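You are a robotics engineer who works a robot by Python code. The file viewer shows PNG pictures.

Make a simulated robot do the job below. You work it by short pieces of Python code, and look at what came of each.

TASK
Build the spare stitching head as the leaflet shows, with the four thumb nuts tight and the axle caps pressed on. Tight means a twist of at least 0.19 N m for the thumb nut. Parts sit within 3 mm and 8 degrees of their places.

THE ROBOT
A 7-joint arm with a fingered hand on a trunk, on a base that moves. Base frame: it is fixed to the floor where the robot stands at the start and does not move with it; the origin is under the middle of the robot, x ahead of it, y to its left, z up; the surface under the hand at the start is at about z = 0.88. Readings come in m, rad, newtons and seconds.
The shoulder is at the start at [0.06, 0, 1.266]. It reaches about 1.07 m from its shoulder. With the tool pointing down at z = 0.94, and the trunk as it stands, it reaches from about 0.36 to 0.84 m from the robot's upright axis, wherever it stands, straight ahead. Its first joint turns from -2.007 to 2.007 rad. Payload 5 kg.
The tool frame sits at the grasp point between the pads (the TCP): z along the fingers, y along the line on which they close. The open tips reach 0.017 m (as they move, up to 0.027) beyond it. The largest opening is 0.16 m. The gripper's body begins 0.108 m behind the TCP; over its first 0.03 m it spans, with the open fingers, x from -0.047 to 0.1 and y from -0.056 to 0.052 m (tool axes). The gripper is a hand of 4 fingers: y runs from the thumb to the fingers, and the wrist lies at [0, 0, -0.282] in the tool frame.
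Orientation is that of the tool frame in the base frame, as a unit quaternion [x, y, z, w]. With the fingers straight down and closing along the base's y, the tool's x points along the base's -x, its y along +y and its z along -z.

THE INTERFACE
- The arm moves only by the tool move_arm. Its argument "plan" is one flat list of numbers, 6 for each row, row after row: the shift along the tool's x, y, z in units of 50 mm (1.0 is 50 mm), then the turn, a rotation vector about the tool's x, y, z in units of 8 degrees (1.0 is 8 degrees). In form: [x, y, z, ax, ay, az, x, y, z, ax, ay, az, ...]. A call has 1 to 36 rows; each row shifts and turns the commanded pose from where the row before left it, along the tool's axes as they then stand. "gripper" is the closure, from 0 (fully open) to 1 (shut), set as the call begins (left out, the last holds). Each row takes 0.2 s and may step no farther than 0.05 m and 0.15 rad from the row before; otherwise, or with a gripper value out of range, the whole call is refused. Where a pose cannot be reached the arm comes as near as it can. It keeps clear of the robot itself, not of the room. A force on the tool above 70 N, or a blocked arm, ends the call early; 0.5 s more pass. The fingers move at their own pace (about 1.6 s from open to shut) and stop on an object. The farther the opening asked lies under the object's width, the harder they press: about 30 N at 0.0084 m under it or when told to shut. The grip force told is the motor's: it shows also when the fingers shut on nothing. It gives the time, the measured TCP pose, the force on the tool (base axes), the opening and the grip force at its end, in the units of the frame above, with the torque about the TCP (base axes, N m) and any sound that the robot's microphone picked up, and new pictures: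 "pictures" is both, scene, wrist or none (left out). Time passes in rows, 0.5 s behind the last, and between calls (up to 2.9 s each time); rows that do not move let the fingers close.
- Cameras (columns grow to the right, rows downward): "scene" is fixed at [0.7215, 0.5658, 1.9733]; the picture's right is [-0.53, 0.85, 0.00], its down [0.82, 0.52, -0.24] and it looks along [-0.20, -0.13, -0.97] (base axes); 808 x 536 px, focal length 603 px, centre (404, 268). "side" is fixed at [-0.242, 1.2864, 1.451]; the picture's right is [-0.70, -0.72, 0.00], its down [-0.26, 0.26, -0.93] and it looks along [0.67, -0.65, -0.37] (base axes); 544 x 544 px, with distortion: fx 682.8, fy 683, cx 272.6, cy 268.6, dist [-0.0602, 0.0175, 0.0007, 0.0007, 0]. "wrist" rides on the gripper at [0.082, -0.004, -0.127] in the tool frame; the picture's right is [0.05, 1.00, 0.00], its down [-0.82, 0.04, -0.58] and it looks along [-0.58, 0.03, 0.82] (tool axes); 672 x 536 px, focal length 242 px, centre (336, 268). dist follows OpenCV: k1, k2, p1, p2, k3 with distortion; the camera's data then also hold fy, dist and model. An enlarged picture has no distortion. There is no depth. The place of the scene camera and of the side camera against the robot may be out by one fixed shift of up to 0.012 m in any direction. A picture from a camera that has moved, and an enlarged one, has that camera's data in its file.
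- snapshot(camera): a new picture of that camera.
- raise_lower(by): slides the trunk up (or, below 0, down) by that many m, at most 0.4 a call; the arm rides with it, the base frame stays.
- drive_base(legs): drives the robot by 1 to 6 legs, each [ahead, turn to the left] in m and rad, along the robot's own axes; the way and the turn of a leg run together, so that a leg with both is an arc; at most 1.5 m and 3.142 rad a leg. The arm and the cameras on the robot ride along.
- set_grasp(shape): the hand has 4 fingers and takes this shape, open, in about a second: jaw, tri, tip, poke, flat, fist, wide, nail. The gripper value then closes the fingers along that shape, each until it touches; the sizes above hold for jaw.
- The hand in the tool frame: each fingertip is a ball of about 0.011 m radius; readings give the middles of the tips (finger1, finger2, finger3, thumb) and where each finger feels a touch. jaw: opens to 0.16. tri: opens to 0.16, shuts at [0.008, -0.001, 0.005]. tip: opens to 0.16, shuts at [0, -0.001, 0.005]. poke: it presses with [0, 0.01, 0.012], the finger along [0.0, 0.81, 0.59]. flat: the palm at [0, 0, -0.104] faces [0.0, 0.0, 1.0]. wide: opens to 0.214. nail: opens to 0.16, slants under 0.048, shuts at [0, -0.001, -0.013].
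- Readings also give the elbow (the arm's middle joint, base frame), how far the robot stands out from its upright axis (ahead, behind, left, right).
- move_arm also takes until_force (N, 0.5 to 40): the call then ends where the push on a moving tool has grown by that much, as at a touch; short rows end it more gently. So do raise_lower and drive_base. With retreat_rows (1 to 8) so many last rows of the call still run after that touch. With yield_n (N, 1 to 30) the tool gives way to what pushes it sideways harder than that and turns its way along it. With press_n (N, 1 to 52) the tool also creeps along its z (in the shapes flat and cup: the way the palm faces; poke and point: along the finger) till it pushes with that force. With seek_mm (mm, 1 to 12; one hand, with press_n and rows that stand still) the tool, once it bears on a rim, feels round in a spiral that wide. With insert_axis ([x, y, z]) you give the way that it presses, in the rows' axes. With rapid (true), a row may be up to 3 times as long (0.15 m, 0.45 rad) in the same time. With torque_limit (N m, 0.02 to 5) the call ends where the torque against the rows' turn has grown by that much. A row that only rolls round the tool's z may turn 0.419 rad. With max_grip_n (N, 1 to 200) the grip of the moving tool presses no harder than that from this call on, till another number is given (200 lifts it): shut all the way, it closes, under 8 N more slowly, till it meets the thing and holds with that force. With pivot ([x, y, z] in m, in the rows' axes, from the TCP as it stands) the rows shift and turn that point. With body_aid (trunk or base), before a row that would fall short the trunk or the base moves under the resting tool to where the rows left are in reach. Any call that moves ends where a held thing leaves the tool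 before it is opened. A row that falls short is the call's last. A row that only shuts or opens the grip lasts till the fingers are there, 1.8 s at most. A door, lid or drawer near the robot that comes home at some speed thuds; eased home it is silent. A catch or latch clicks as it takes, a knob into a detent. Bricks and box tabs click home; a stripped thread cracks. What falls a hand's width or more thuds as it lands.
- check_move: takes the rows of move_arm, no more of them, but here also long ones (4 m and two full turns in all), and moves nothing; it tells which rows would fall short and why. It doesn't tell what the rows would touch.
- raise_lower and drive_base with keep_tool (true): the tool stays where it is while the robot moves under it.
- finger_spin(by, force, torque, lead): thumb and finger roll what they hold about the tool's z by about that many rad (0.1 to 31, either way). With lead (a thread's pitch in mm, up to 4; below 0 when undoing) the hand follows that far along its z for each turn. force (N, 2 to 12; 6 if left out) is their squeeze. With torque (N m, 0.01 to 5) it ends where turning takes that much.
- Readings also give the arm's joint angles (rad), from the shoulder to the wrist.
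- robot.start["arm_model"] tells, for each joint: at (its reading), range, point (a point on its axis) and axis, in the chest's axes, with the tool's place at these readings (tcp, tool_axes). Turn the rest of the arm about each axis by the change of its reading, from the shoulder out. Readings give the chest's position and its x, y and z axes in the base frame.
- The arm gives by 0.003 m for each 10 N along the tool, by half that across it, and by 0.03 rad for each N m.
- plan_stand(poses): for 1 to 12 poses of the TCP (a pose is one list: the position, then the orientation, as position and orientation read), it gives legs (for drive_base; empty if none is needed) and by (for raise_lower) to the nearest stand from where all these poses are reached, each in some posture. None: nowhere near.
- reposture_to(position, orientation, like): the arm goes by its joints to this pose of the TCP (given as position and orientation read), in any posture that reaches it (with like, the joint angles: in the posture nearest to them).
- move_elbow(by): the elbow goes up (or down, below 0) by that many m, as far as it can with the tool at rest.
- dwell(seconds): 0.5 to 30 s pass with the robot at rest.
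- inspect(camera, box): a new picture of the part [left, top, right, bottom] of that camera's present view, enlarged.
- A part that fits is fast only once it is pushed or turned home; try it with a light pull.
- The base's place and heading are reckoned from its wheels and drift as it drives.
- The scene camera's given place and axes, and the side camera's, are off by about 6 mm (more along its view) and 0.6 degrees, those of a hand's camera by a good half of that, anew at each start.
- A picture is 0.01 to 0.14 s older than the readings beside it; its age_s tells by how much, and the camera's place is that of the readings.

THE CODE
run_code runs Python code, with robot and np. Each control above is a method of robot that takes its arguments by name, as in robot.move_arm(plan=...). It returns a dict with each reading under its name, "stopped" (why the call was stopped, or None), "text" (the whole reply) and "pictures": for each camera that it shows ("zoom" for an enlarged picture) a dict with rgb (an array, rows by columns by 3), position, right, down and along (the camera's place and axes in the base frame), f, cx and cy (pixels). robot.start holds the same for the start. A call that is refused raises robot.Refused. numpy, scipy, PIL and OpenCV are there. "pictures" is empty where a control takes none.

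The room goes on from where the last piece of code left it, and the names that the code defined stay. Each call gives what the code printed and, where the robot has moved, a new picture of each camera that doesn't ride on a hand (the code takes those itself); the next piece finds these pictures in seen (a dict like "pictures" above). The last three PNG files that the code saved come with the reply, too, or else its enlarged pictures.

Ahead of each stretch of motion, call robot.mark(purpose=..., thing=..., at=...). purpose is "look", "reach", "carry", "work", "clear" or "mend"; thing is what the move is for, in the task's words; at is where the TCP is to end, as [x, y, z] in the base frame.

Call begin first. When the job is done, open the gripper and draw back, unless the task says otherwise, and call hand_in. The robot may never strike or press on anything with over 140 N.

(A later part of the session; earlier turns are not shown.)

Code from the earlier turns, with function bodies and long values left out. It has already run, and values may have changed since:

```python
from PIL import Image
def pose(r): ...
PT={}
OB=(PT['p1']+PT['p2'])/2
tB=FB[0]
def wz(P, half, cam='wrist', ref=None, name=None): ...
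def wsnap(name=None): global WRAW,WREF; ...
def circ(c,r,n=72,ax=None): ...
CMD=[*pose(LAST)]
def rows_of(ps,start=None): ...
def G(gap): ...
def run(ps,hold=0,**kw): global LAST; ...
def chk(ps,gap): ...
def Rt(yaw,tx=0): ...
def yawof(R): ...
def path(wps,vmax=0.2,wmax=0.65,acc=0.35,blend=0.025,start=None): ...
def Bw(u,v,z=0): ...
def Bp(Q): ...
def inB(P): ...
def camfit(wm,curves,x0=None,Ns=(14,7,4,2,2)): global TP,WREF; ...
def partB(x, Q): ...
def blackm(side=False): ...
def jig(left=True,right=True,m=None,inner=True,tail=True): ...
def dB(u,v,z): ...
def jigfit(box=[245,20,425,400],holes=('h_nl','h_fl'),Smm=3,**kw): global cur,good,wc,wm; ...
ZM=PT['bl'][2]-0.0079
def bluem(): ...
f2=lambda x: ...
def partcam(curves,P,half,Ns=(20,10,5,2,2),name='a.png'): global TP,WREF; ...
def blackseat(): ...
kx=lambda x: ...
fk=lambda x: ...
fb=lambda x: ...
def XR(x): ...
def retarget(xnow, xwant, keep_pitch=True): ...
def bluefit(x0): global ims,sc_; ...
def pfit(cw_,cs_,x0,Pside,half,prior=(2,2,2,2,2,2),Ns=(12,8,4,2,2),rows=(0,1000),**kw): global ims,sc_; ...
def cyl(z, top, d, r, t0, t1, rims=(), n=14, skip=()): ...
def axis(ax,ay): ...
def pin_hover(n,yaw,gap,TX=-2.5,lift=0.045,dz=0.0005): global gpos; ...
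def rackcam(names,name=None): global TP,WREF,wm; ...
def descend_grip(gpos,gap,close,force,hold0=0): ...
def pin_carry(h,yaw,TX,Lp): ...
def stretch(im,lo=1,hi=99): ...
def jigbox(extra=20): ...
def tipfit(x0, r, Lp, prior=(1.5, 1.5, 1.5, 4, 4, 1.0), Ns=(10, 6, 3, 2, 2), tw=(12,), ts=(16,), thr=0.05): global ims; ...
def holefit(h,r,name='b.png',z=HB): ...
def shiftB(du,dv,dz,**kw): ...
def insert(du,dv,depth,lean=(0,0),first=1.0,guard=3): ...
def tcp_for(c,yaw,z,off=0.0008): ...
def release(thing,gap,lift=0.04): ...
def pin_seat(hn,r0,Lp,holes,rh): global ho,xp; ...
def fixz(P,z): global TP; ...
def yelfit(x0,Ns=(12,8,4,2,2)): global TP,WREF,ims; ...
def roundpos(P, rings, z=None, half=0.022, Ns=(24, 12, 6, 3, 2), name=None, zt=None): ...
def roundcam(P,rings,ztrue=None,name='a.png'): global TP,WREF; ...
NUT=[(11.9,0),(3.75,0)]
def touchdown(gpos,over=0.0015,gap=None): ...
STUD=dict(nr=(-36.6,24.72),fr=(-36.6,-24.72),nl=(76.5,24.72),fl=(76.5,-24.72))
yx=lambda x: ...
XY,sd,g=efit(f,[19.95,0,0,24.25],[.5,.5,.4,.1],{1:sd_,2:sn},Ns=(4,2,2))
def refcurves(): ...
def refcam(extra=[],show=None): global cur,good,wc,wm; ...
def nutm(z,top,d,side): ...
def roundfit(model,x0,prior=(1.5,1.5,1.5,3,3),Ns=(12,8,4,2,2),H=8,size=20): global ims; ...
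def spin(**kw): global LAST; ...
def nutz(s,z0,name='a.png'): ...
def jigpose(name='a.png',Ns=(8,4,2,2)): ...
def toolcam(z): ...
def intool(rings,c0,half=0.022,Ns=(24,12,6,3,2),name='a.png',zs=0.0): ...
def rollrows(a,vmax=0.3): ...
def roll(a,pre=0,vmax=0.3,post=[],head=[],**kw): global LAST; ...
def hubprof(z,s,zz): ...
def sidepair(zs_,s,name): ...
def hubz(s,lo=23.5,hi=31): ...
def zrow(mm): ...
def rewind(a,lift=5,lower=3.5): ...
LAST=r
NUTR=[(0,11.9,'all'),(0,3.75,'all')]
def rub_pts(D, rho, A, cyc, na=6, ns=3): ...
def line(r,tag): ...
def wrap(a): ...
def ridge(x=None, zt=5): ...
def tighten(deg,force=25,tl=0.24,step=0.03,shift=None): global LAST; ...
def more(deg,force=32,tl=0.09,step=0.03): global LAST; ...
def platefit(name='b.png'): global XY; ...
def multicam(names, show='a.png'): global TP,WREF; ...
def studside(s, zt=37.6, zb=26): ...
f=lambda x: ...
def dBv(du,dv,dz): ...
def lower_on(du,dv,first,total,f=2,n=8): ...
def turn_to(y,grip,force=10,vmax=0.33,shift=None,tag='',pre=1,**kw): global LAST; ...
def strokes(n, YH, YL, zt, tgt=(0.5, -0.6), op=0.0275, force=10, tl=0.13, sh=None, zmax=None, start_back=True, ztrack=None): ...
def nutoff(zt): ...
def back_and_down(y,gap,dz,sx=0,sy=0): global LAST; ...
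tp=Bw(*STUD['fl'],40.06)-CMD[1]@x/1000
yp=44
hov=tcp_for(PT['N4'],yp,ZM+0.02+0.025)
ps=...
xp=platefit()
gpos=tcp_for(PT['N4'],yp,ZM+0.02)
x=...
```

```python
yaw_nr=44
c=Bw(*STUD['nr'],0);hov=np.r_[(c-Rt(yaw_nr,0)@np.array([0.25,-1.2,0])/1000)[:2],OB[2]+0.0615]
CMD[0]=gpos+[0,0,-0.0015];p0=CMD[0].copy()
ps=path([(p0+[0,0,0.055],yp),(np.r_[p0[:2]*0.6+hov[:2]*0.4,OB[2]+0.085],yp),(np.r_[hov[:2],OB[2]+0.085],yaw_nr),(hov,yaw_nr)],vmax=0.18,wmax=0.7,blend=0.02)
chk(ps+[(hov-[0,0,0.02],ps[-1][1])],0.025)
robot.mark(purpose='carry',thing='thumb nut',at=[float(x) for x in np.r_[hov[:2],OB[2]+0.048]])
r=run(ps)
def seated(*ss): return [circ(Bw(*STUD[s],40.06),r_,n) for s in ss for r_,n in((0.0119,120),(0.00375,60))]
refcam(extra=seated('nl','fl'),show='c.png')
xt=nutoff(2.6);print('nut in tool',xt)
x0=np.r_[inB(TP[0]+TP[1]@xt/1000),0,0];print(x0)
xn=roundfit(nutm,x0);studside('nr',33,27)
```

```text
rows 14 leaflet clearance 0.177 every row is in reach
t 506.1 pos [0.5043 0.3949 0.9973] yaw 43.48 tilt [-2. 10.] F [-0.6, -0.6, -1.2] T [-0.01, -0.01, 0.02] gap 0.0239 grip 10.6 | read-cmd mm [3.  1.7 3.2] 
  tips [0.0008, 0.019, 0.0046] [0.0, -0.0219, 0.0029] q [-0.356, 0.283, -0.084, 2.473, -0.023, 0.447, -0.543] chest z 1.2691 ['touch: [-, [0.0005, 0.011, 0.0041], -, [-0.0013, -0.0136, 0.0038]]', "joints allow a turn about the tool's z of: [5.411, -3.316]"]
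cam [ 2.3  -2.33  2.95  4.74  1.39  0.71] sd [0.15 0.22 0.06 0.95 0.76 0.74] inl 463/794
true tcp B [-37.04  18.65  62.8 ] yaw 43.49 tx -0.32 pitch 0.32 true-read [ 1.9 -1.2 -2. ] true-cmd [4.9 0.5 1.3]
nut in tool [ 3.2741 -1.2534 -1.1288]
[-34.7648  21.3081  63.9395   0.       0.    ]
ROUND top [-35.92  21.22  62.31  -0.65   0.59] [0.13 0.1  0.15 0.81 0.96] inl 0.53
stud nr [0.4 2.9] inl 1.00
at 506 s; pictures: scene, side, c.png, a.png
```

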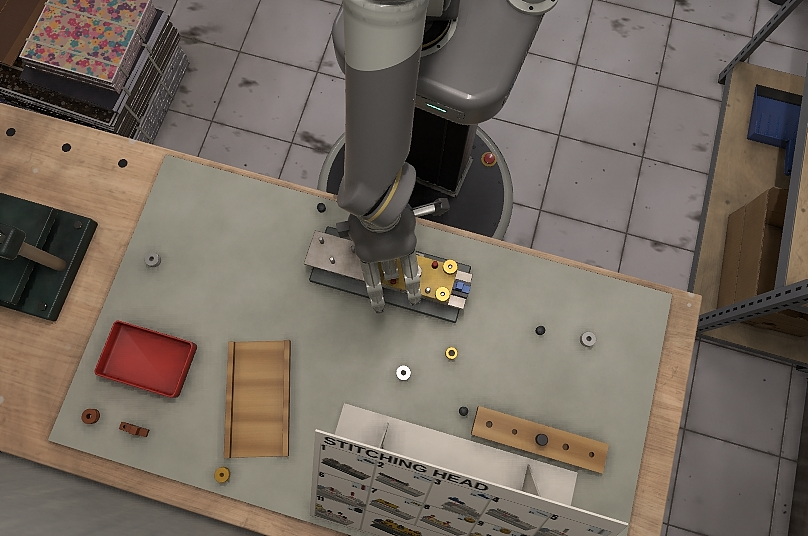

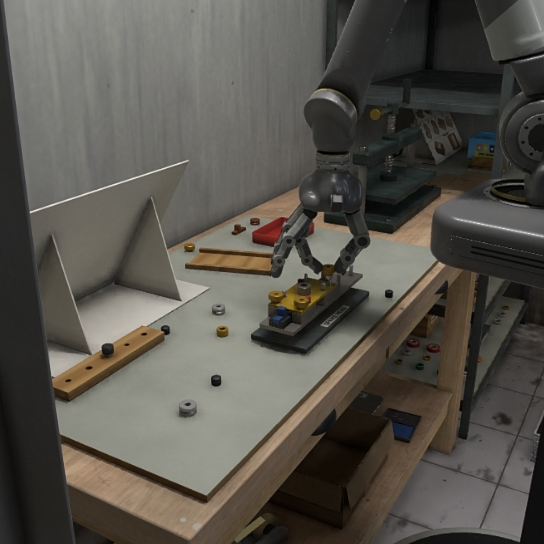

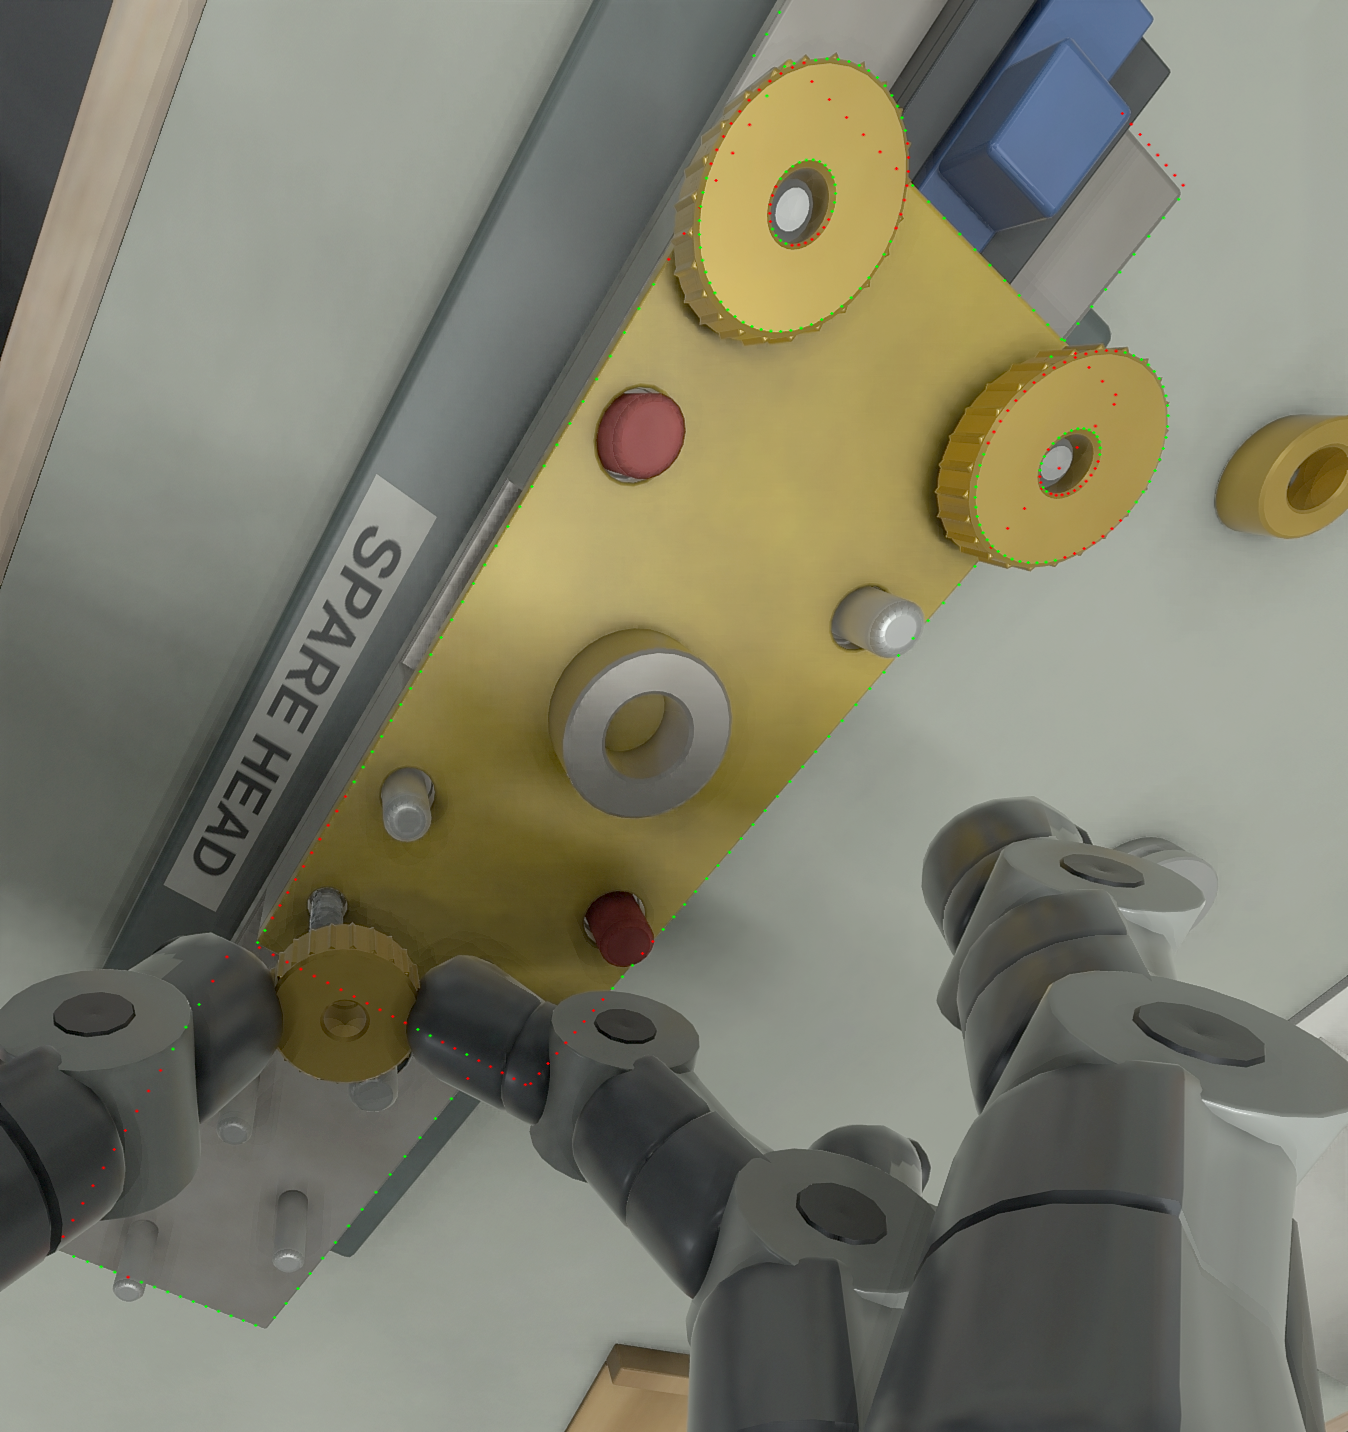

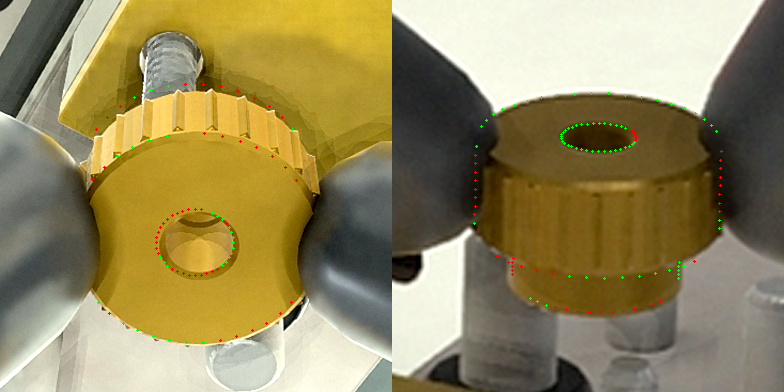

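```python
x0=np.r_[inB(TP[0]+TP[1]@np.array([0.25,-1.3,2.5])/1000),0,0];print(x0)
xn=roundfit(nutm,x0,prior=(0.8,0.8,0.8,1.5,1.5),Ns=(6,4,2,2))
print(intool(NUTR,[0.25,-1.3,2.5],Ns=(8,4,2),name='b.png'))
```

```text
[-37.4219  19.9067  60.2937   0.       0.    ]
ROUND top [-36.59  20.4   61.76  -0.8    0.67] [0.11 0.1  0.18 0.7  0.73] inl 0.68
in tool [ 0.42 -1.15  2.5 ] inl 0.66
[ 0.4197 -1.1543  2.5   ]
at 506 s; pictures: a.png, b.png
```

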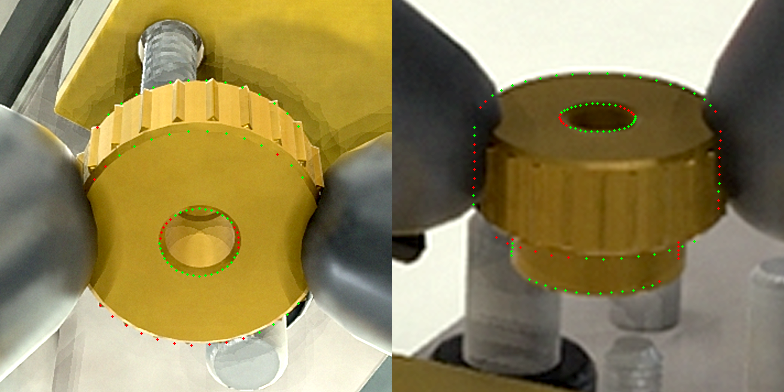

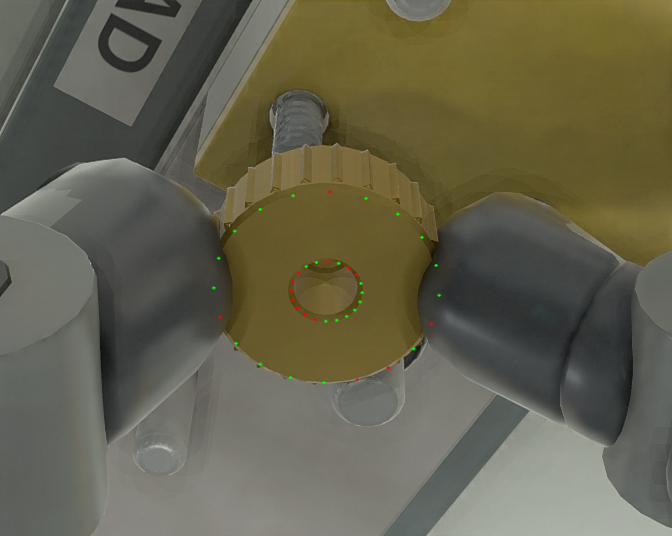

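```python
robot.mark(purpose='carry',thing='thumb nut',at=[float(x) for x in CMD[0]+dBv(-0.2,4.1,-16.3)])
r=lower_on(-0.2,4.1,4.0,17.3,n=8)
xt=nutoff(2.6);print('nut in tool',xt)
nutz('nr',45.5,name='b.png')
z=hubz('nr');Image.fromarray(stretch(z['rgb'])).save('a.png');wsnap('w.png')
```

```text
t 508.5 pos [0.5009 0.3939 0.9809] yaw 43.48 tilt [ 0. 11.] F [-0.6, -0.3, 0.4] T [-0.01, 0.01, 0.0] gap 0.0238 grip 9.9 | read-cmd mm [3.5 2.  4.1] 
  tips [0.0008, 0.019, 0.0046] [-0.0006, -0.0242, 0.0034] q [-0.346, 0.325, -0.068, 2.487, 0.009, 0.379, -0.538] chest z 1.2697 ['touch: [-, [0.0002, 0.0103, 0.0049], -, [-0.0004, -0.0133, 0.0036]]', "joints allow a turn about the tool's z of: [5.236, -3.491]"]
went down 16.4
nut in tool [ 0.7579 -1.3765  2.0139]
nut nr top z 45.34 side 0.49 inl 0.59
hub edges [(24.9, 0.42), (27.6, 0.32), (29.3, 0.58), (33.9, 0.48)]
at 509 s; pictures: scene, side, b.png, a.png, w.png
```

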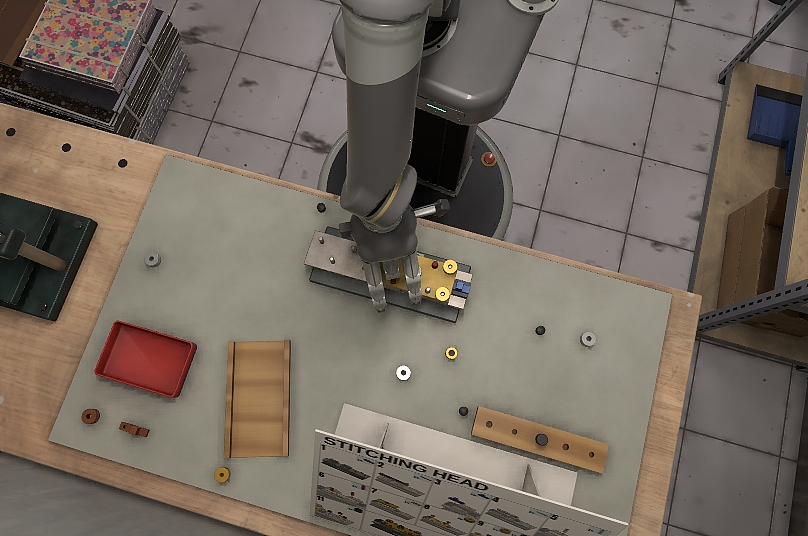

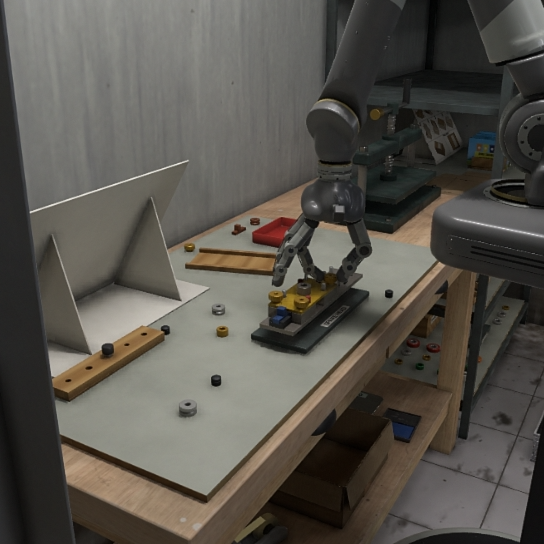

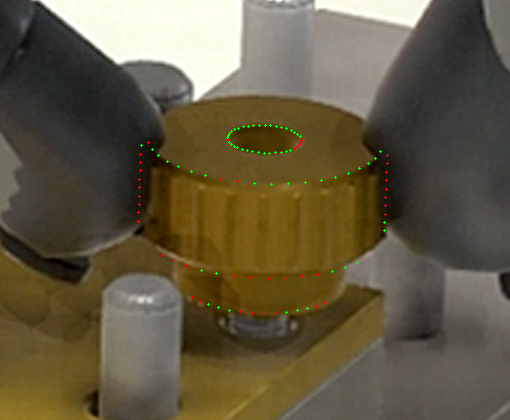

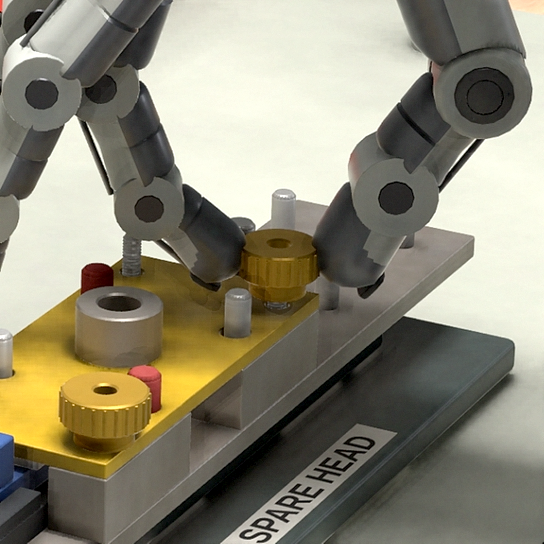

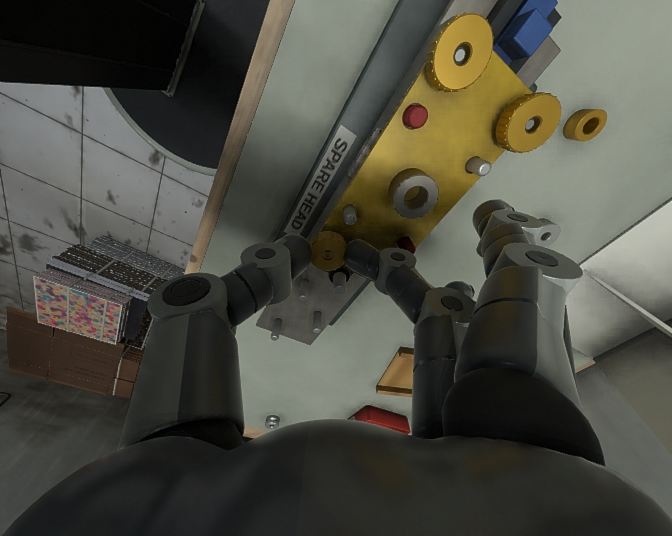

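```python
robot.mark(purpose='work',thing='thumb nut',at=[float(x) for x in CMD[0]])
r=roll(np.radians(46),head=zrow(0.6),vmax=0.25,torque_limit=0.13)
CMD[0]=pose(r)[0];CMD[1]=Rt(yawof(pose(r)[1]),0)
print(nutoff(2.6))
nutz('nr',45.2,name=None)
z=hubz('nr');Image.fromarray(stretch(z['rgb'])).save('a.png');wsnap('w.png');wz(Bw(-45,10,40),0.05,name='b.png')
```

```text
t 510.2 pos [0.5009 0.3938 0.9806] yaw -2.59 tilt [3. 8.] F [-0.6, -0.5, 2.5] T [0.0, -0.05, 0.02] gap 0.0238 grip 9.6 | read-cmd mm [3.5 1.9 3.8] 
  tips [0.0008, 0.019, 0.0046] [-0.0006, -0.0242, 0.0034] q [-0.564, 0.339, -0.298, 2.489, 0.229, 0.391, 0.056] chest z 1.2698 ['touch: [-, [-0.0001, 0.0111, 0.0045], -, [0.0005, -0.0136, 0.0029]]', "joints allow a turn about the tool's z of: [4.538, -4.189]"]
[-0.4657 -1.621   3.4375]
nut nr top z 45.35 side -0.11 inl 0.65
hub edges [(24.9, 0.35), (27.2, 0.33), (29.0, 0.55), (33.3, 0.49)]
at 510 s; pictures: scene, side, a.png, w.png, b.png
```

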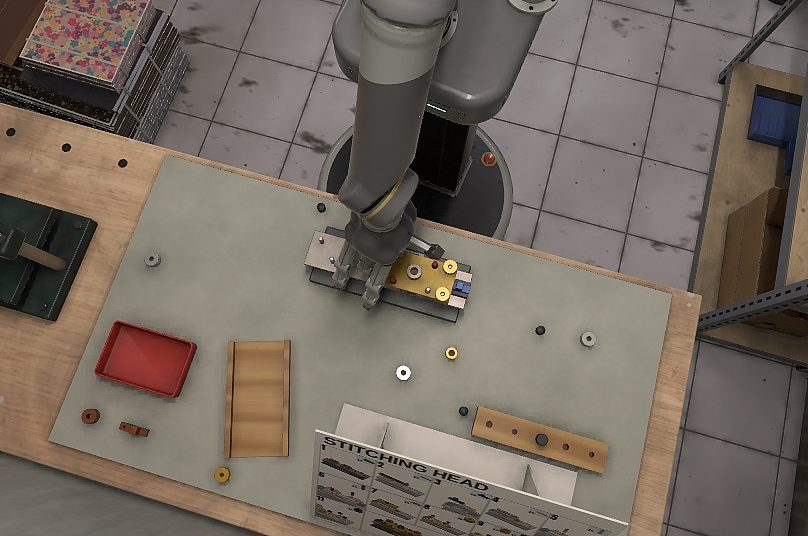

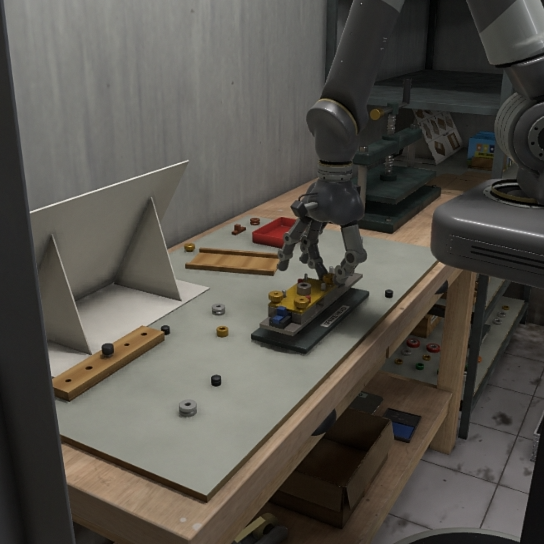

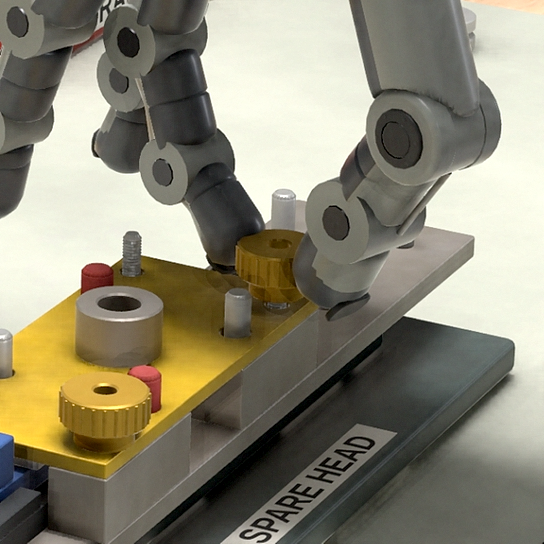

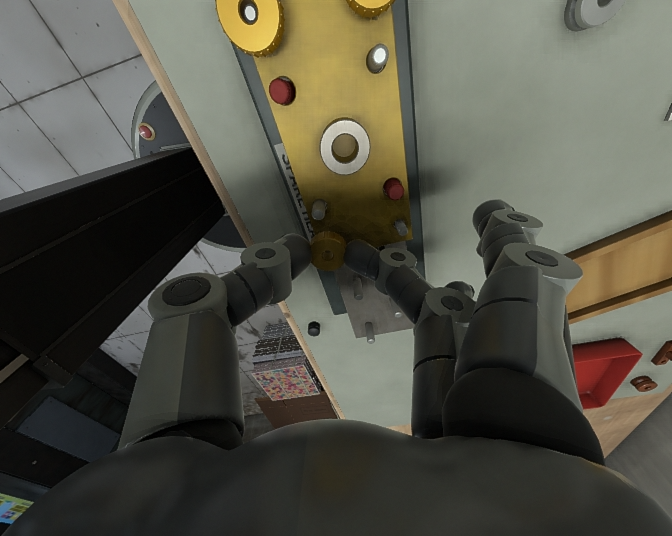

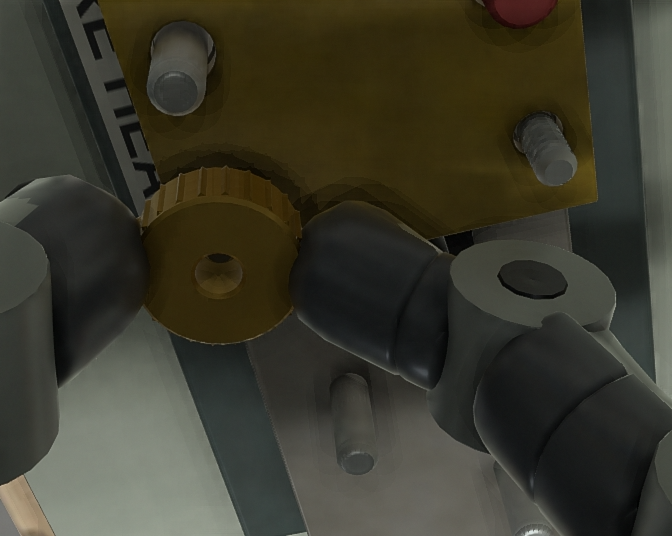

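```python
def strokes(n,YH,YL,zt,tgt=(0.3,-0.8),op=0.0275,force=10,tl=0.11,sh=None,start_back=True,down=(),seat=False):
    # n times: back (open) to YH, then turn (pinched) to YL; the hand camera keeps the nut centred
    global TOT
    ex=np.zeros(2)
    for k in range(n):
        if k in down: sh=(np.zeros(3) if sh is None else np.array(sh,float))+[0,0,0.7];zt-=0.7
        if k or start_back:
            r=turn_to(YH,op,force=force,shift=sh,tag='back')
            if r['stopped']: return False
        x=nutoff(zt);zt=0.7*zt+0.3*x[2];e=x[:2]-tgt;ex=0.5*ex+0.5*e;print('   nut',x.round(2))
        if np.hypot(*e)>2.5: print('off centre');return False
        sh=np.zeros(3)
        if np.hypot(*ex)>0.6: sh[:2]=ex;ex=np.zeros(2)
        y0=yawof(pose(LAST)[1])
        r=turn_to(YL,0.018,force=force,torque_limit=tl,tag='turn');TOT+=wrap(y0-yawof(pose(r)[1]))
        if r['stopped'] or r['ft_torque'][2]>(0.075 if seat else 0.11) or np.linalg.norm(r['ft_force'])>9 or (seat and r['ft_force'][2]>3.2): print('stop; total',TOT,r.get('touch'));return False
    print('total',TOT);return True
TOT=46
robot.mark(purpose='work',thing='thumb nut',at=[float(x) for x in CMD[0]])
ok=strokes(13,48,-3,2.8,down=(5,10))
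z=hubz('nr');Image.fromarray(stretch(z['rgb'])).save('a.png');wsnap('w.png')
```

```text
back t 511.9 yaw 48.4 F [-0.1, 0.2, 0.3] T [-0.02, -0.02, -0.02] gap 0.0270 grip 0.1 q [-0.34  0.33 -0.06  2.48 -0.    0.38 -0.61] 
   nut [ 1.53 -1.32  1.44]
turn t 513.7 yaw -3.6 F [-0.5, -2.8, 0.1] T [0.0, 0.0, 0.03] gap 0.0239 grip 10.1 q [-0.56  0.34 -0.29  2.49  0.21  0.39  0.09] 
back t 515.4 yaw 48.5 F [0.3, -1.3, -0.7] T [0.01, -0.03, -0.01] gap 0.0280 grip 0.0 q [-0.33  0.33 -0.04  2.49 -0.02  0.37 -0.59] 
   nut [-0.45 -1.28  1.54]
turn t 517.2 yaw -3.4 F [-0.6, -0.7, 0.0] T [-0.03, -0.02, 0.03] gap 0.0226 grip 9.7 q [-0.57  0.34 -0.3   2.49  0.23  0.39  0.07] 
back t 519.3 yaw 48.2 F [0.6, -0.8, 0.6] T [0.0, 0.05, -0.03] gap 0.0285 grip 0.1 q [-0.34  0.33 -0.06  2.49 -0.    0.37 -0.6 ] 
   nut [ 0.94 -0.96  1.5 ]
turn t 521.3 yaw -3.1 F [0.9, -2.0, -0.2] T [0.01, -0.04, 0.01] gap 0.0223 grip 9.7 q [-0.56  0.34 -0.28  2.49  0.21  0.39  0.09] 
back t 523.4 yaw 48.3 F [-0.1, 0.2, 0.6] T [-0.01, -0.03, -0.04] gap 0.0287 grip 0.0 q [-0.33  0.33 -0.05  2.49 -0.02  0.37 -0.58] 
   nut [ 0.23 -0.36  2.27]
turn t 525.5 yaw -3.2 F [-1.0, -1.7, -0.1] T [-0.01, 0.0, 0.02] gap 0.0208 grip 9.8 q [-0.57  0.34 -0.3   2.49  0.24  0.4   0.06] 
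back t 527.5 yaw 48.3 F [0.2, 0.3, 0.8] T [-0.03, 0.0, 0.02] gap 0.0271 grip 0.2 q [-0.34  0.33 -0.06  2.49  0.01  0.37 -0.62] 
   nut [ 1.29 -1.04  1.12]
turn t 529.6 yaw -3.4 F [-0.3, -1.7, 0.3] T [0.0, 0.0, 0.0] gap 0.0231 grip 10.4 q [-0.55  0.34 -0.28  2.49  0.22  0.39  0.08] 
back t 531.5 yaw 48.4 F [-0.3, 0.6, -0.2] T [0.02, -0.04, 0.01] gap 0.0287 grip 0.0 q [-0.32  0.33 -0.04  2.49 -0.01  0.37 -0.6 ] 
   nut [ 0.8  -1.12  0.89]
turn t 533.5 yaw -3.6 F [0.7, 0.1, 0.1] T [0.0, -0.03, 0.04] gap 0.0227 grip 10.5 q [-0.57  0.35 -0.3   2.49  0.24  0.39  0.07] 
back t 535.3 yaw 48.8 F [0.0, 0.4, 0.4] T [-0.01, 0.0, -0.01] gap 0.0269 grip 0.0 q [-0.34  0.33 -0.06  2.49  0.    0.37 -0.62] 
   nut [ 0.39 -0.94  1.2 ]
turn t 537.4 yaw -3.4 F [0.1, -0.7, 0.7] T [-0.01, -0.01, 0.04] gap 0.0230 grip 10.3 q [-0.55  0.34 -0.28  2.49  0.22  0.39  0.09] 
back t 539.5 yaw 48.2 F [-0.1, 0.8, -0.6] T [0.0, 0.0, -0.03] gap 0.0265 grip 0.1 q [-0.32  0.33 -0.04  2.49 -0.01  0.37 -0.59] 
   nut [ 0.65 -0.96  0.77]
turn t 541.3 yaw -3.3 F [0.0, 0.0, -0.6] T [0.02, 0.0, 0.02] gap 0.0227 grip 9.7 q [-0.57  0.34 -0.3   2.49  0.24  0.39  0.06] 
back t 543.4 yaw 48.2 F [0.3, 0.0, 0.7] T [0.02, 0.0, 0.01] gap 0.0282 grip 0.1 q [-0.34  0.33 -0.06  2.49  0.    0.37 -0.6 ] 
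   nut [ 0.67 -0.67  1.61]
turn t 545.5 yaw -3.2 F [-1.1, -0.5, 0.5] T [-0.05, -0.01, 0.01] gap 0.0229 grip 9.8 q [-0.55  0.34 -0.28  2.49  0.22  0.39  0.08] 
back t 547.6 yaw 48.4 F [0.1, -0.2, -0.4] T [0.02, 0.0, 0.02] gap 0.0281 grip 0.0 q [-0.32  0.33 -0.04  2.49 -0.01  0.37 -0.59] 
   nut [ 0.27 -1.26  1.51]
turn t 549.4 yaw -3.4 F [-0.8, 0.2, 0.1] T [-0.04, -0.01, 0.04] gap 0.0242 grip 9.7 q [-0.57  0.35 -0.3   2.49  0.24  0.39  0.06] 
back t 551.0 yaw 48.5 F [-0.5, 0.3, 0.8] T [-0.01, 0.04, -0.06] gap 0.0269 grip 0.0 q [-0.34  0.33 -0.06  2.49  0.    0.37 -0.61] 
   nut [ 0.32 -1.18  1.23]
turn t 552.9 yaw -3.2 F [-0.4, -0.5, 0.4] T [0.04, -0.03, 0.02] gap 0.0223 grip 9.3 q [-0.55  0.35 -0.28  2.49  0.22  0.39  0.08] 
back t 555.0 yaw 47.9 F [-0.2, 0.0, 0.0] T [-0.01, 0.04, 0.02] gap 0.0261 grip 0.0 q [-0.32  0.33 -0.04  2.49 -0.01  0.36 -0.58] 
   nut [ 0.6  -1.19  1.83]
turn t 556.7 yaw -3.3 F [-1.0, -1.4, 0.5] T [-0.03, -0.03, 0.03] gap 0.0230 grip 10.2 q [-0.56  0.35 -0.3   2.49  0.24  0.38  0.06] 
back t 558.6 yaw 48.1 F [0.1, -0.6, 0.3] T [-0.04, 0.01, -0.02] gap 0.0266 grip 0.1 q [-0.35  0.33 -0.06  2.49 -0.01  0.37 -0.59] 
   nut [ 0.4  -0.77  1.8 ]
turn t 560.4 yaw -2.9 F [0.6, -0.8, 0.5] T [0.01, -0.04, 0.03] gap 0.0225 grip 9.6 q [-0.54  0.35 -0.27  2.48  0.22  0.39  0.07] 
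total 717.3043329796035
hub edges [(23.7, 0.27), (25.5, 0.19), (27.5, 0.84), (29.0, 0.25), (32.1, 0.42)]
at 560 s; pictures: scene, side, a.png, w.png
```

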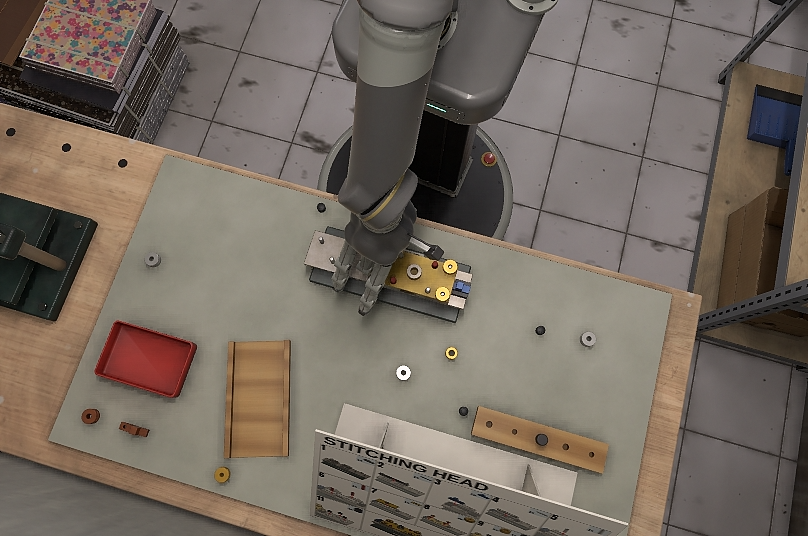

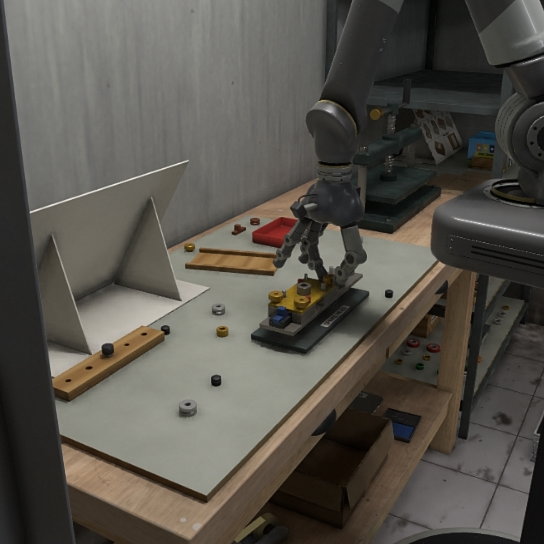

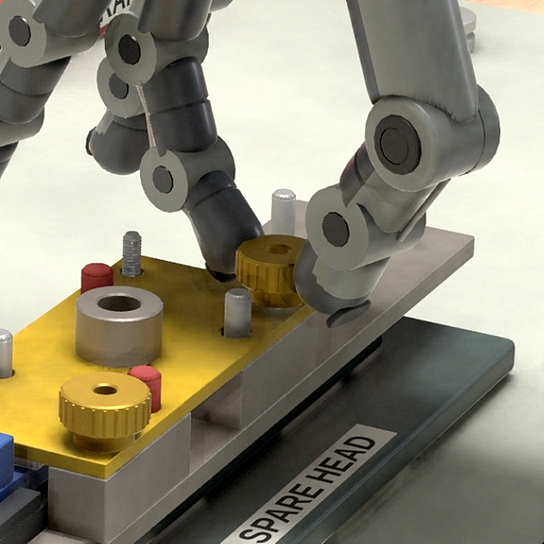

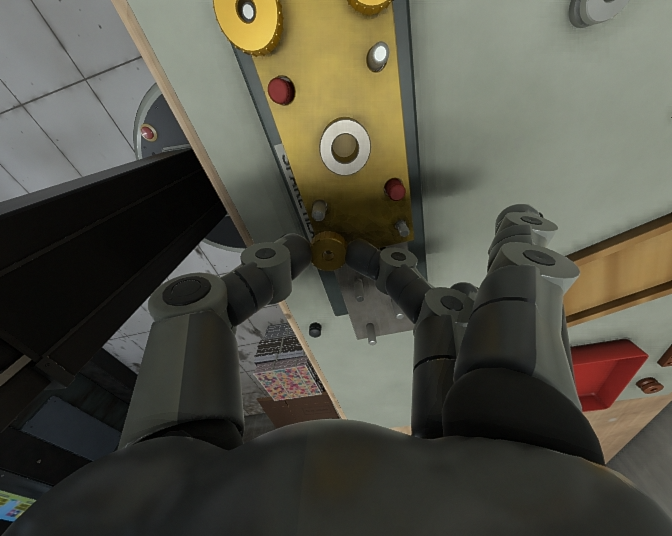

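```python
robot.mark(purpose='work',thing='thumb nut',at=[float(x) for x in CMD[0]])
ok=strokes(14,48,-3,1.8,down=(6,))
z=hubz('nr')
if ok: ok=strokes(8,48,-3,3.3,tl=0.08,seat=True)
z=hubz('nr');Image.fromarray(stretch(z['rgb'])).save('a.png');wsnap('w.png')
```

```text
back t 562.3 yaw 48.3 F [1.0, 0.5, 0.1] T [-0.03, 0.0, 0.02] gap 0.0285 grip 0.0 q [-0.32  0.34 -0.04  2.48 -0.02  0.37 -0.59] 
   nut [ 0.99 -1.04  1.05]
turn t 564.1 yaw -3.5 F [1.0, -1.1, 0.0] T [-0.03, -0.03, 0.04] gap 0.0236 grip 10.0 q [-0.56  0.34 -0.29  2.49  0.24  0.38  0.07] 
back t 565.7 yaw 48.7 F [-1.1, -0.3, 0.5] T [-0.02, -0.01, 0.01] gap 0.0273 grip 0.1 q [-0.33  0.33 -0.06  2.49 -0.01  0.38 -0.61] 
   nut [ 1.06 -0.92  2.17]
turn t 567.8 yaw -3.6 F [-0.5, -0.1, 1.9] T [-0.03, -0.03, 0.02] gap 0.0221 grip 9.8 q [-0.55  0.34 -0.28  2.49  0.21  0.39  0.09] 
back t 569.9 yaw 48.4 F [0.3, -0.7, 0.9] T [-0.03, 0.02, -0.01] gap 0.0276 grip 0.0 q [-0.35  0.33 -0.07  2.49  0.    0.37 -0.61] 
   nut [ 0.64 -1.2   1.91]
turn t 571.9 yaw -3.2 F [0.4, -1.3, -0.1] T [-0.01, -0.01, 0.02] gap 0.0236 grip 9.8 q [-0.55  0.35 -0.28  2.49  0.23  0.39  0.07] 
back t 573.5 yaw 48.3 F [0.1, 0.2, 0.3] T [0.01, 0.02, 0.01] gap 0.0272 grip 0.0 q [-0.33  0.33 -0.05  2.49 -0.01  0.37 -0.6 ] 
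   nut [ 0.56 -1.33  2.06]
turn t 575.5 yaw -3.5 F [1.0, -1.1, 1.1] T [-0.01, -0.03, 0.05] gap 0.0243 grip 9.9 q [-0.56  0.35 -0.3   2.49  0.24  0.39  0.07] 
back t 577.1 yaw 48.5 F [-0.1, -0.4, 0.3] T [-0.01, 0.0, -0.02] gap 0.0269 grip 0.1 q [-0.34  0.33 -0.06  2.49 -0.    0.37 -0.61] 
   nut [ 0.54 -1.23  2.21]
turn t 578.9 yaw -3.2 F [0.6, -0.6, -0.7] T [0.03, -0.06, -0.01] gap 0.0221 grip 9.8 q [-0.55  0.34 -0.28  2.49  0.22  0.38  0.09] 
back t 581.0 yaw 47.9 F [-0.2, -0.4, 0.2] T [0.03, -0.02, -0.01] gap 0.0260 grip 0.1 q [-0.33  0.33 -0.05  2.49 -0.02  0.37 -0.57] 
   nut [-0.42 -0.47  2.79]
turn t 582.9 yaw -3.0 F [-0.4, -1.0, -0.1] T [-0.03, -0.05, 0.03] gap 0.0229 grip 9.8 q [-0.56  0.35 -0.29  2.48  0.24  0.39  0.05] 
back t 584.8 yaw 48.4 F [1.1, -0.2, -0.3] T [-0.02, -0.02, 0.01] gap 0.0283 grip 0.0 q [-0.34  0.34 -0.06  2.48  0.    0.37 -0.61] 
   nut [ 0.74 -0.99  0.67]
turn t 586.8 yaw -3.6 F [-0.8, -1.2, 0.1] T [0.0, 0.01, 0.04] gap 0.0234 grip 9.5 q [-0.54  0.35 -0.27  2.49  0.23  0.37  0.08] 
back t 588.4 yaw 48.7 F [0.5, -0.3, -0.2] T [0.02, 0.03, 0.01] gap 0.0269 grip 0.0 q [-0.32  0.34 -0.04  2.48 -0.02  0.37 -0.59] 
   nut [ 0.44 -1.28  1.68]
turn t 590.2 yaw -3.6 F [-0.4, -0.7, 0.3] T [-0.01, -0.03, -0.01] gap 0.0216 grip 9.8 q [-0.56  0.35 -0.3   2.49  0.25  0.38  0.07] 
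back t 592.3 yaw 48.4 F [-0.1, -0.6, 0.1] T [-0.02, -0.04, 0.01] gap 0.0275 grip 0.0 q [-0.34  0.34 -0.06  2.49 -0.    0.37 -0.6 ] 
   nut [ 1.56 -1.19  1.84]
turn t 594.3 yaw -3.2 F [-0.4, -2.7, -0.1] T [-0.02, -0.03, 0.02] gap 0.0231 grip 10.3 q [-0.54  0.35 -0.27  2.49  0.23  0.38  0.07] 
back t 596.4 yaw 48.4 F [0.5, -1.3, 0.6] T [-0.01, -0.04, -0.01] gap 0.0285 grip 0.3 q [-0.33  0.34 -0.04  2.49 -0.02  0.36 -0.58] 
   nut [-0.47 -1.09  1.93]
turn t 598.4 yaw -3.5 F [0.1, 0.4, 0.8] T [-0.02, -0.04, 0.03] gap 0.0218 grip 9.8 q [-0.56  0.35 -0.3   2.49  0.25  0.39  0.06] 
back t 600.5 yaw 48.4 F [-0.3, -0.2, 0.0] T [-0.01, 0.0, 0.02] gap 0.0272 grip 0.1 q [-0.34  0.33 -0.06  2.49  0.01  0.36 -0.61] 
   nut [ 0.71 -1.03  1.55]
turn t 602.2 yaw -3.4 F [0.7, -1.9, -0.5] T [0.05, -0.03, 0.02] gap 0.0220 grip 9.8 q [-0.55  0.35 -0.28  2.49  0.23  0.38  0.08] 
back t 604.3 yaw 48.5 F [-0.2, -0.5, -0.2] T [0.0, -0.01, -0.01] gap 0.0278 grip 0.0 q [-0.33  0.33 -0.04  2.49 -0.01  0.36 -0.59] 
   nut [-0.74 -0.48  2.64]
turn t 606.3 yaw -3.7 F [0.5, 0.5, 0.6] T [0.0, -0.03, 0.01] gap 0.0228 grip 9.8 q [-0.57  0.35 -0.3   2.49  0.24  0.38  0.07] 
back t 608.4 yaw 48.5 F [-0.3, 0.2, -0.1] T [0.0, 0.05, 0.0] gap 0.0280 grip 0.0 q [-0.34  0.33 -0.06  2.49 -0.    0.36 -0.61] 
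   nut [ 0.69 -0.52  2.13]
turn t 610.4 yaw -3.3 F [0.1, 0.1, 0.6] T [0.02, 0.0, 0.02] gap 0.0219 grip 10.0 q [-0.55  0.35 -0.28  2.49  0.22  0.38  0.09] 
back t 612.5 yaw 48.1 F [0.0, 0.7, -0.6] T [-0.05, 0.0, -0.03] gap 0.0287 grip 0.0 q [-0.33  0.33 -0.05  2.49 -0.02  0.37 -0.57] 
   nut [-0.59 -0.57  3.16]
turn t 614.6 yaw -3.1 F [1.9, 0.8, -0.4] T [-0.01, 0.02, 0.04] gap 0.0222 grip 9.9 q [-0.56  0.35 -0.29  2.49  0.25  0.39  0.05] 
total 1442.5490219800183
hub edges [(25.3, 0.53), (30.0, 0.68), (32.9, 0.17)]
back t 616.7 yaw 48.3 F [-0.2, -0.2, -0.2] T [-0.03, -0.01, -0.01] gap 0.0272 grip 0.0 q [-0.35  0.33 -0.07  2.49  0.    0.37 -0.6 ] 
   nut [-0.5  -0.92  3.13]
turn t 618.5 yaw -3.6 F [-0.1, -1.7, 0.2] T [-0.01, -0.02, 0.01] gap 0.0227 grip 10.6 q [-0.55  0.35 -0.28  2.49  0.23  0.39  0.08] 
back t 620.4 yaw 48.8 F [0.4, 0.2, -0.2] T [0.03, -0.01, 0.02] gap 0.0270 grip 0.0 q [-0.32  0.33 -0.04  2.49 -0.01  0.36 -0.6 ] 
   nut [-0.42 -0.3   2.17]
turn t 622.5 yaw -3.6 F [-0.1, 0.7, 1.0] T [-0.03, -0.05, 0.05] gap 0.0211 grip 9.1 q [-0.56  0.35 -0.29  2.49  0.24  0.38  0.07] 
back t 624.6 yaw 48.4 F [0.3, 0.8, 0.2] T [-0.04, 0.01, -0.02] gap 0.0271 grip 0.0 q [-0.33  0.33 -0.05  2.49  0.    0.36 -0.6 ] 
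   nut [-0.46 -0.52  3.66]
turn t 626.8 yaw -2.4 F [-0.9, -0.6, 0.5] T [0.01, -0.04, 0.12] gap 0.0212 grip 9.6 q [-0.55  0.35 -0.27  2.49  0.22  0.38  0.08] stopped in row 6: the torque grew by the amount asked; the commanded pose is now the measured one
stop; total 1597.6689406072283 [None, [-0.0012, 0.012, 0.0062], None, [0.0012, -0.0124, 0.0043]]
hub edges [(24.9, 0.6), (25.6, 0.46), (29.6, 0.73), (32.0, 0.15), (32.9, 0.17)]
at 627 s; pictures: scene, side, a.png, w.png
```

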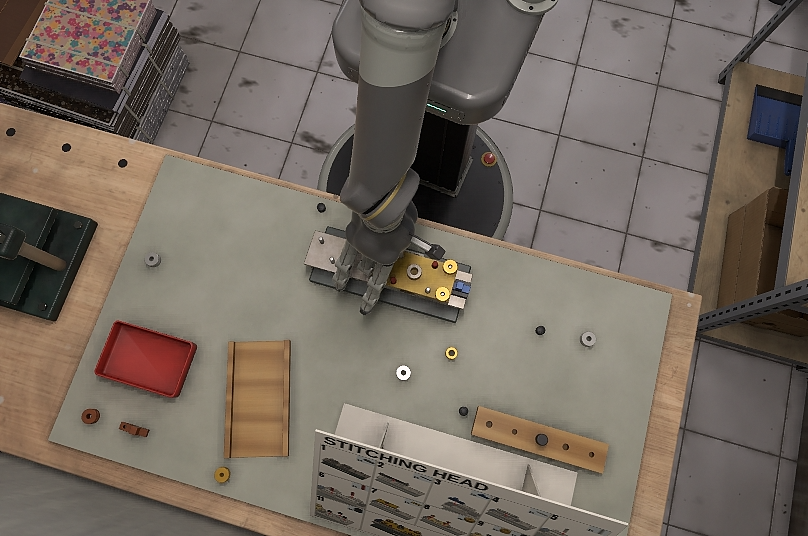

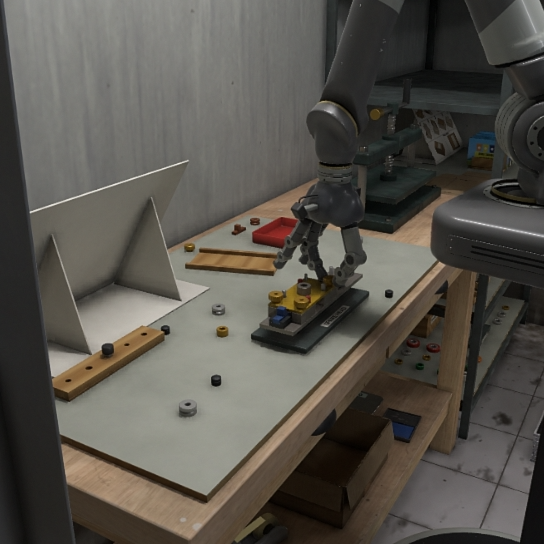

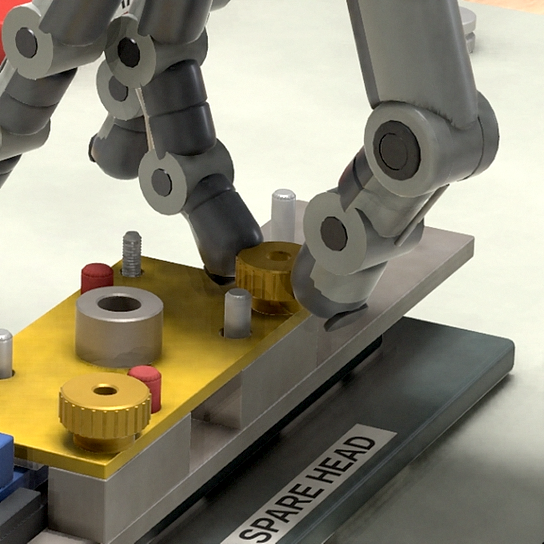

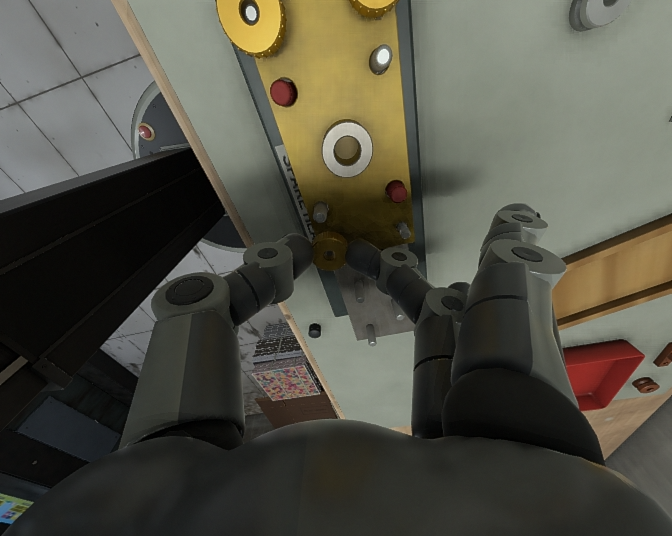

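```python
robot.mark(purpose='work',thing='thumb nut',at=[float(x) for x in CMD[0]])
r=turn_to(45,0.0275,tag='back',force=30)
x=nutoff(3.3);x=(x+nutoff(3.3))/2;print(x,'ridge',ridge(x))
sh=None if abs(x[0]-0.2)<0.6 else [x[0]-0.2,0,0]
r=tighten(44,force=30,tl=0.30,step=0.035,shift=sh)
x=nutoff(3.5);print(x,'ridge',ridge(x))
z=hubz('nr');Image.fromarray(stretch(z['rgb'])).save('a.png');wz(Bw(*STUD['nr'],40),0.05,name='b.png')
```

```text
back t 628.8 yaw 45.0 F [-0.5, -0.2, 0.1] T [-0.05, 0.02, 0.0] gap 0.0273 grip 0.1 q [-0.34  0.34 -0.06  2.49 -0.01  0.37 -0.53] 
[-0.149 -0.681  3.335] ridge (4.2, 0.43)
tighten t 635.9 yaw 11.4 F [0.0, -2.5, -0.2] T [0.02, -0.04, 0.24] gap 0.0209 grip 30.3 q [-0.47  0.34 -0.19  2.49  0.14  0.37 -0.1 ] stopped in row 19: the torque grew by the amount asked; the commanded pose is now the measured one
turned 33.5 [None, [-0.0014, 0.012, 0.0052], None, [0.0009, -0.0122, 0.004]] []
[-1.3962 -0.2677  3.8355] ridge (14.9, 0.42)
hub edges [(24.9, 0.48), (25.6, 0.43), (29.7, 0.74)]
at 636 s; pictures: scene, side, a.png, b.png
```

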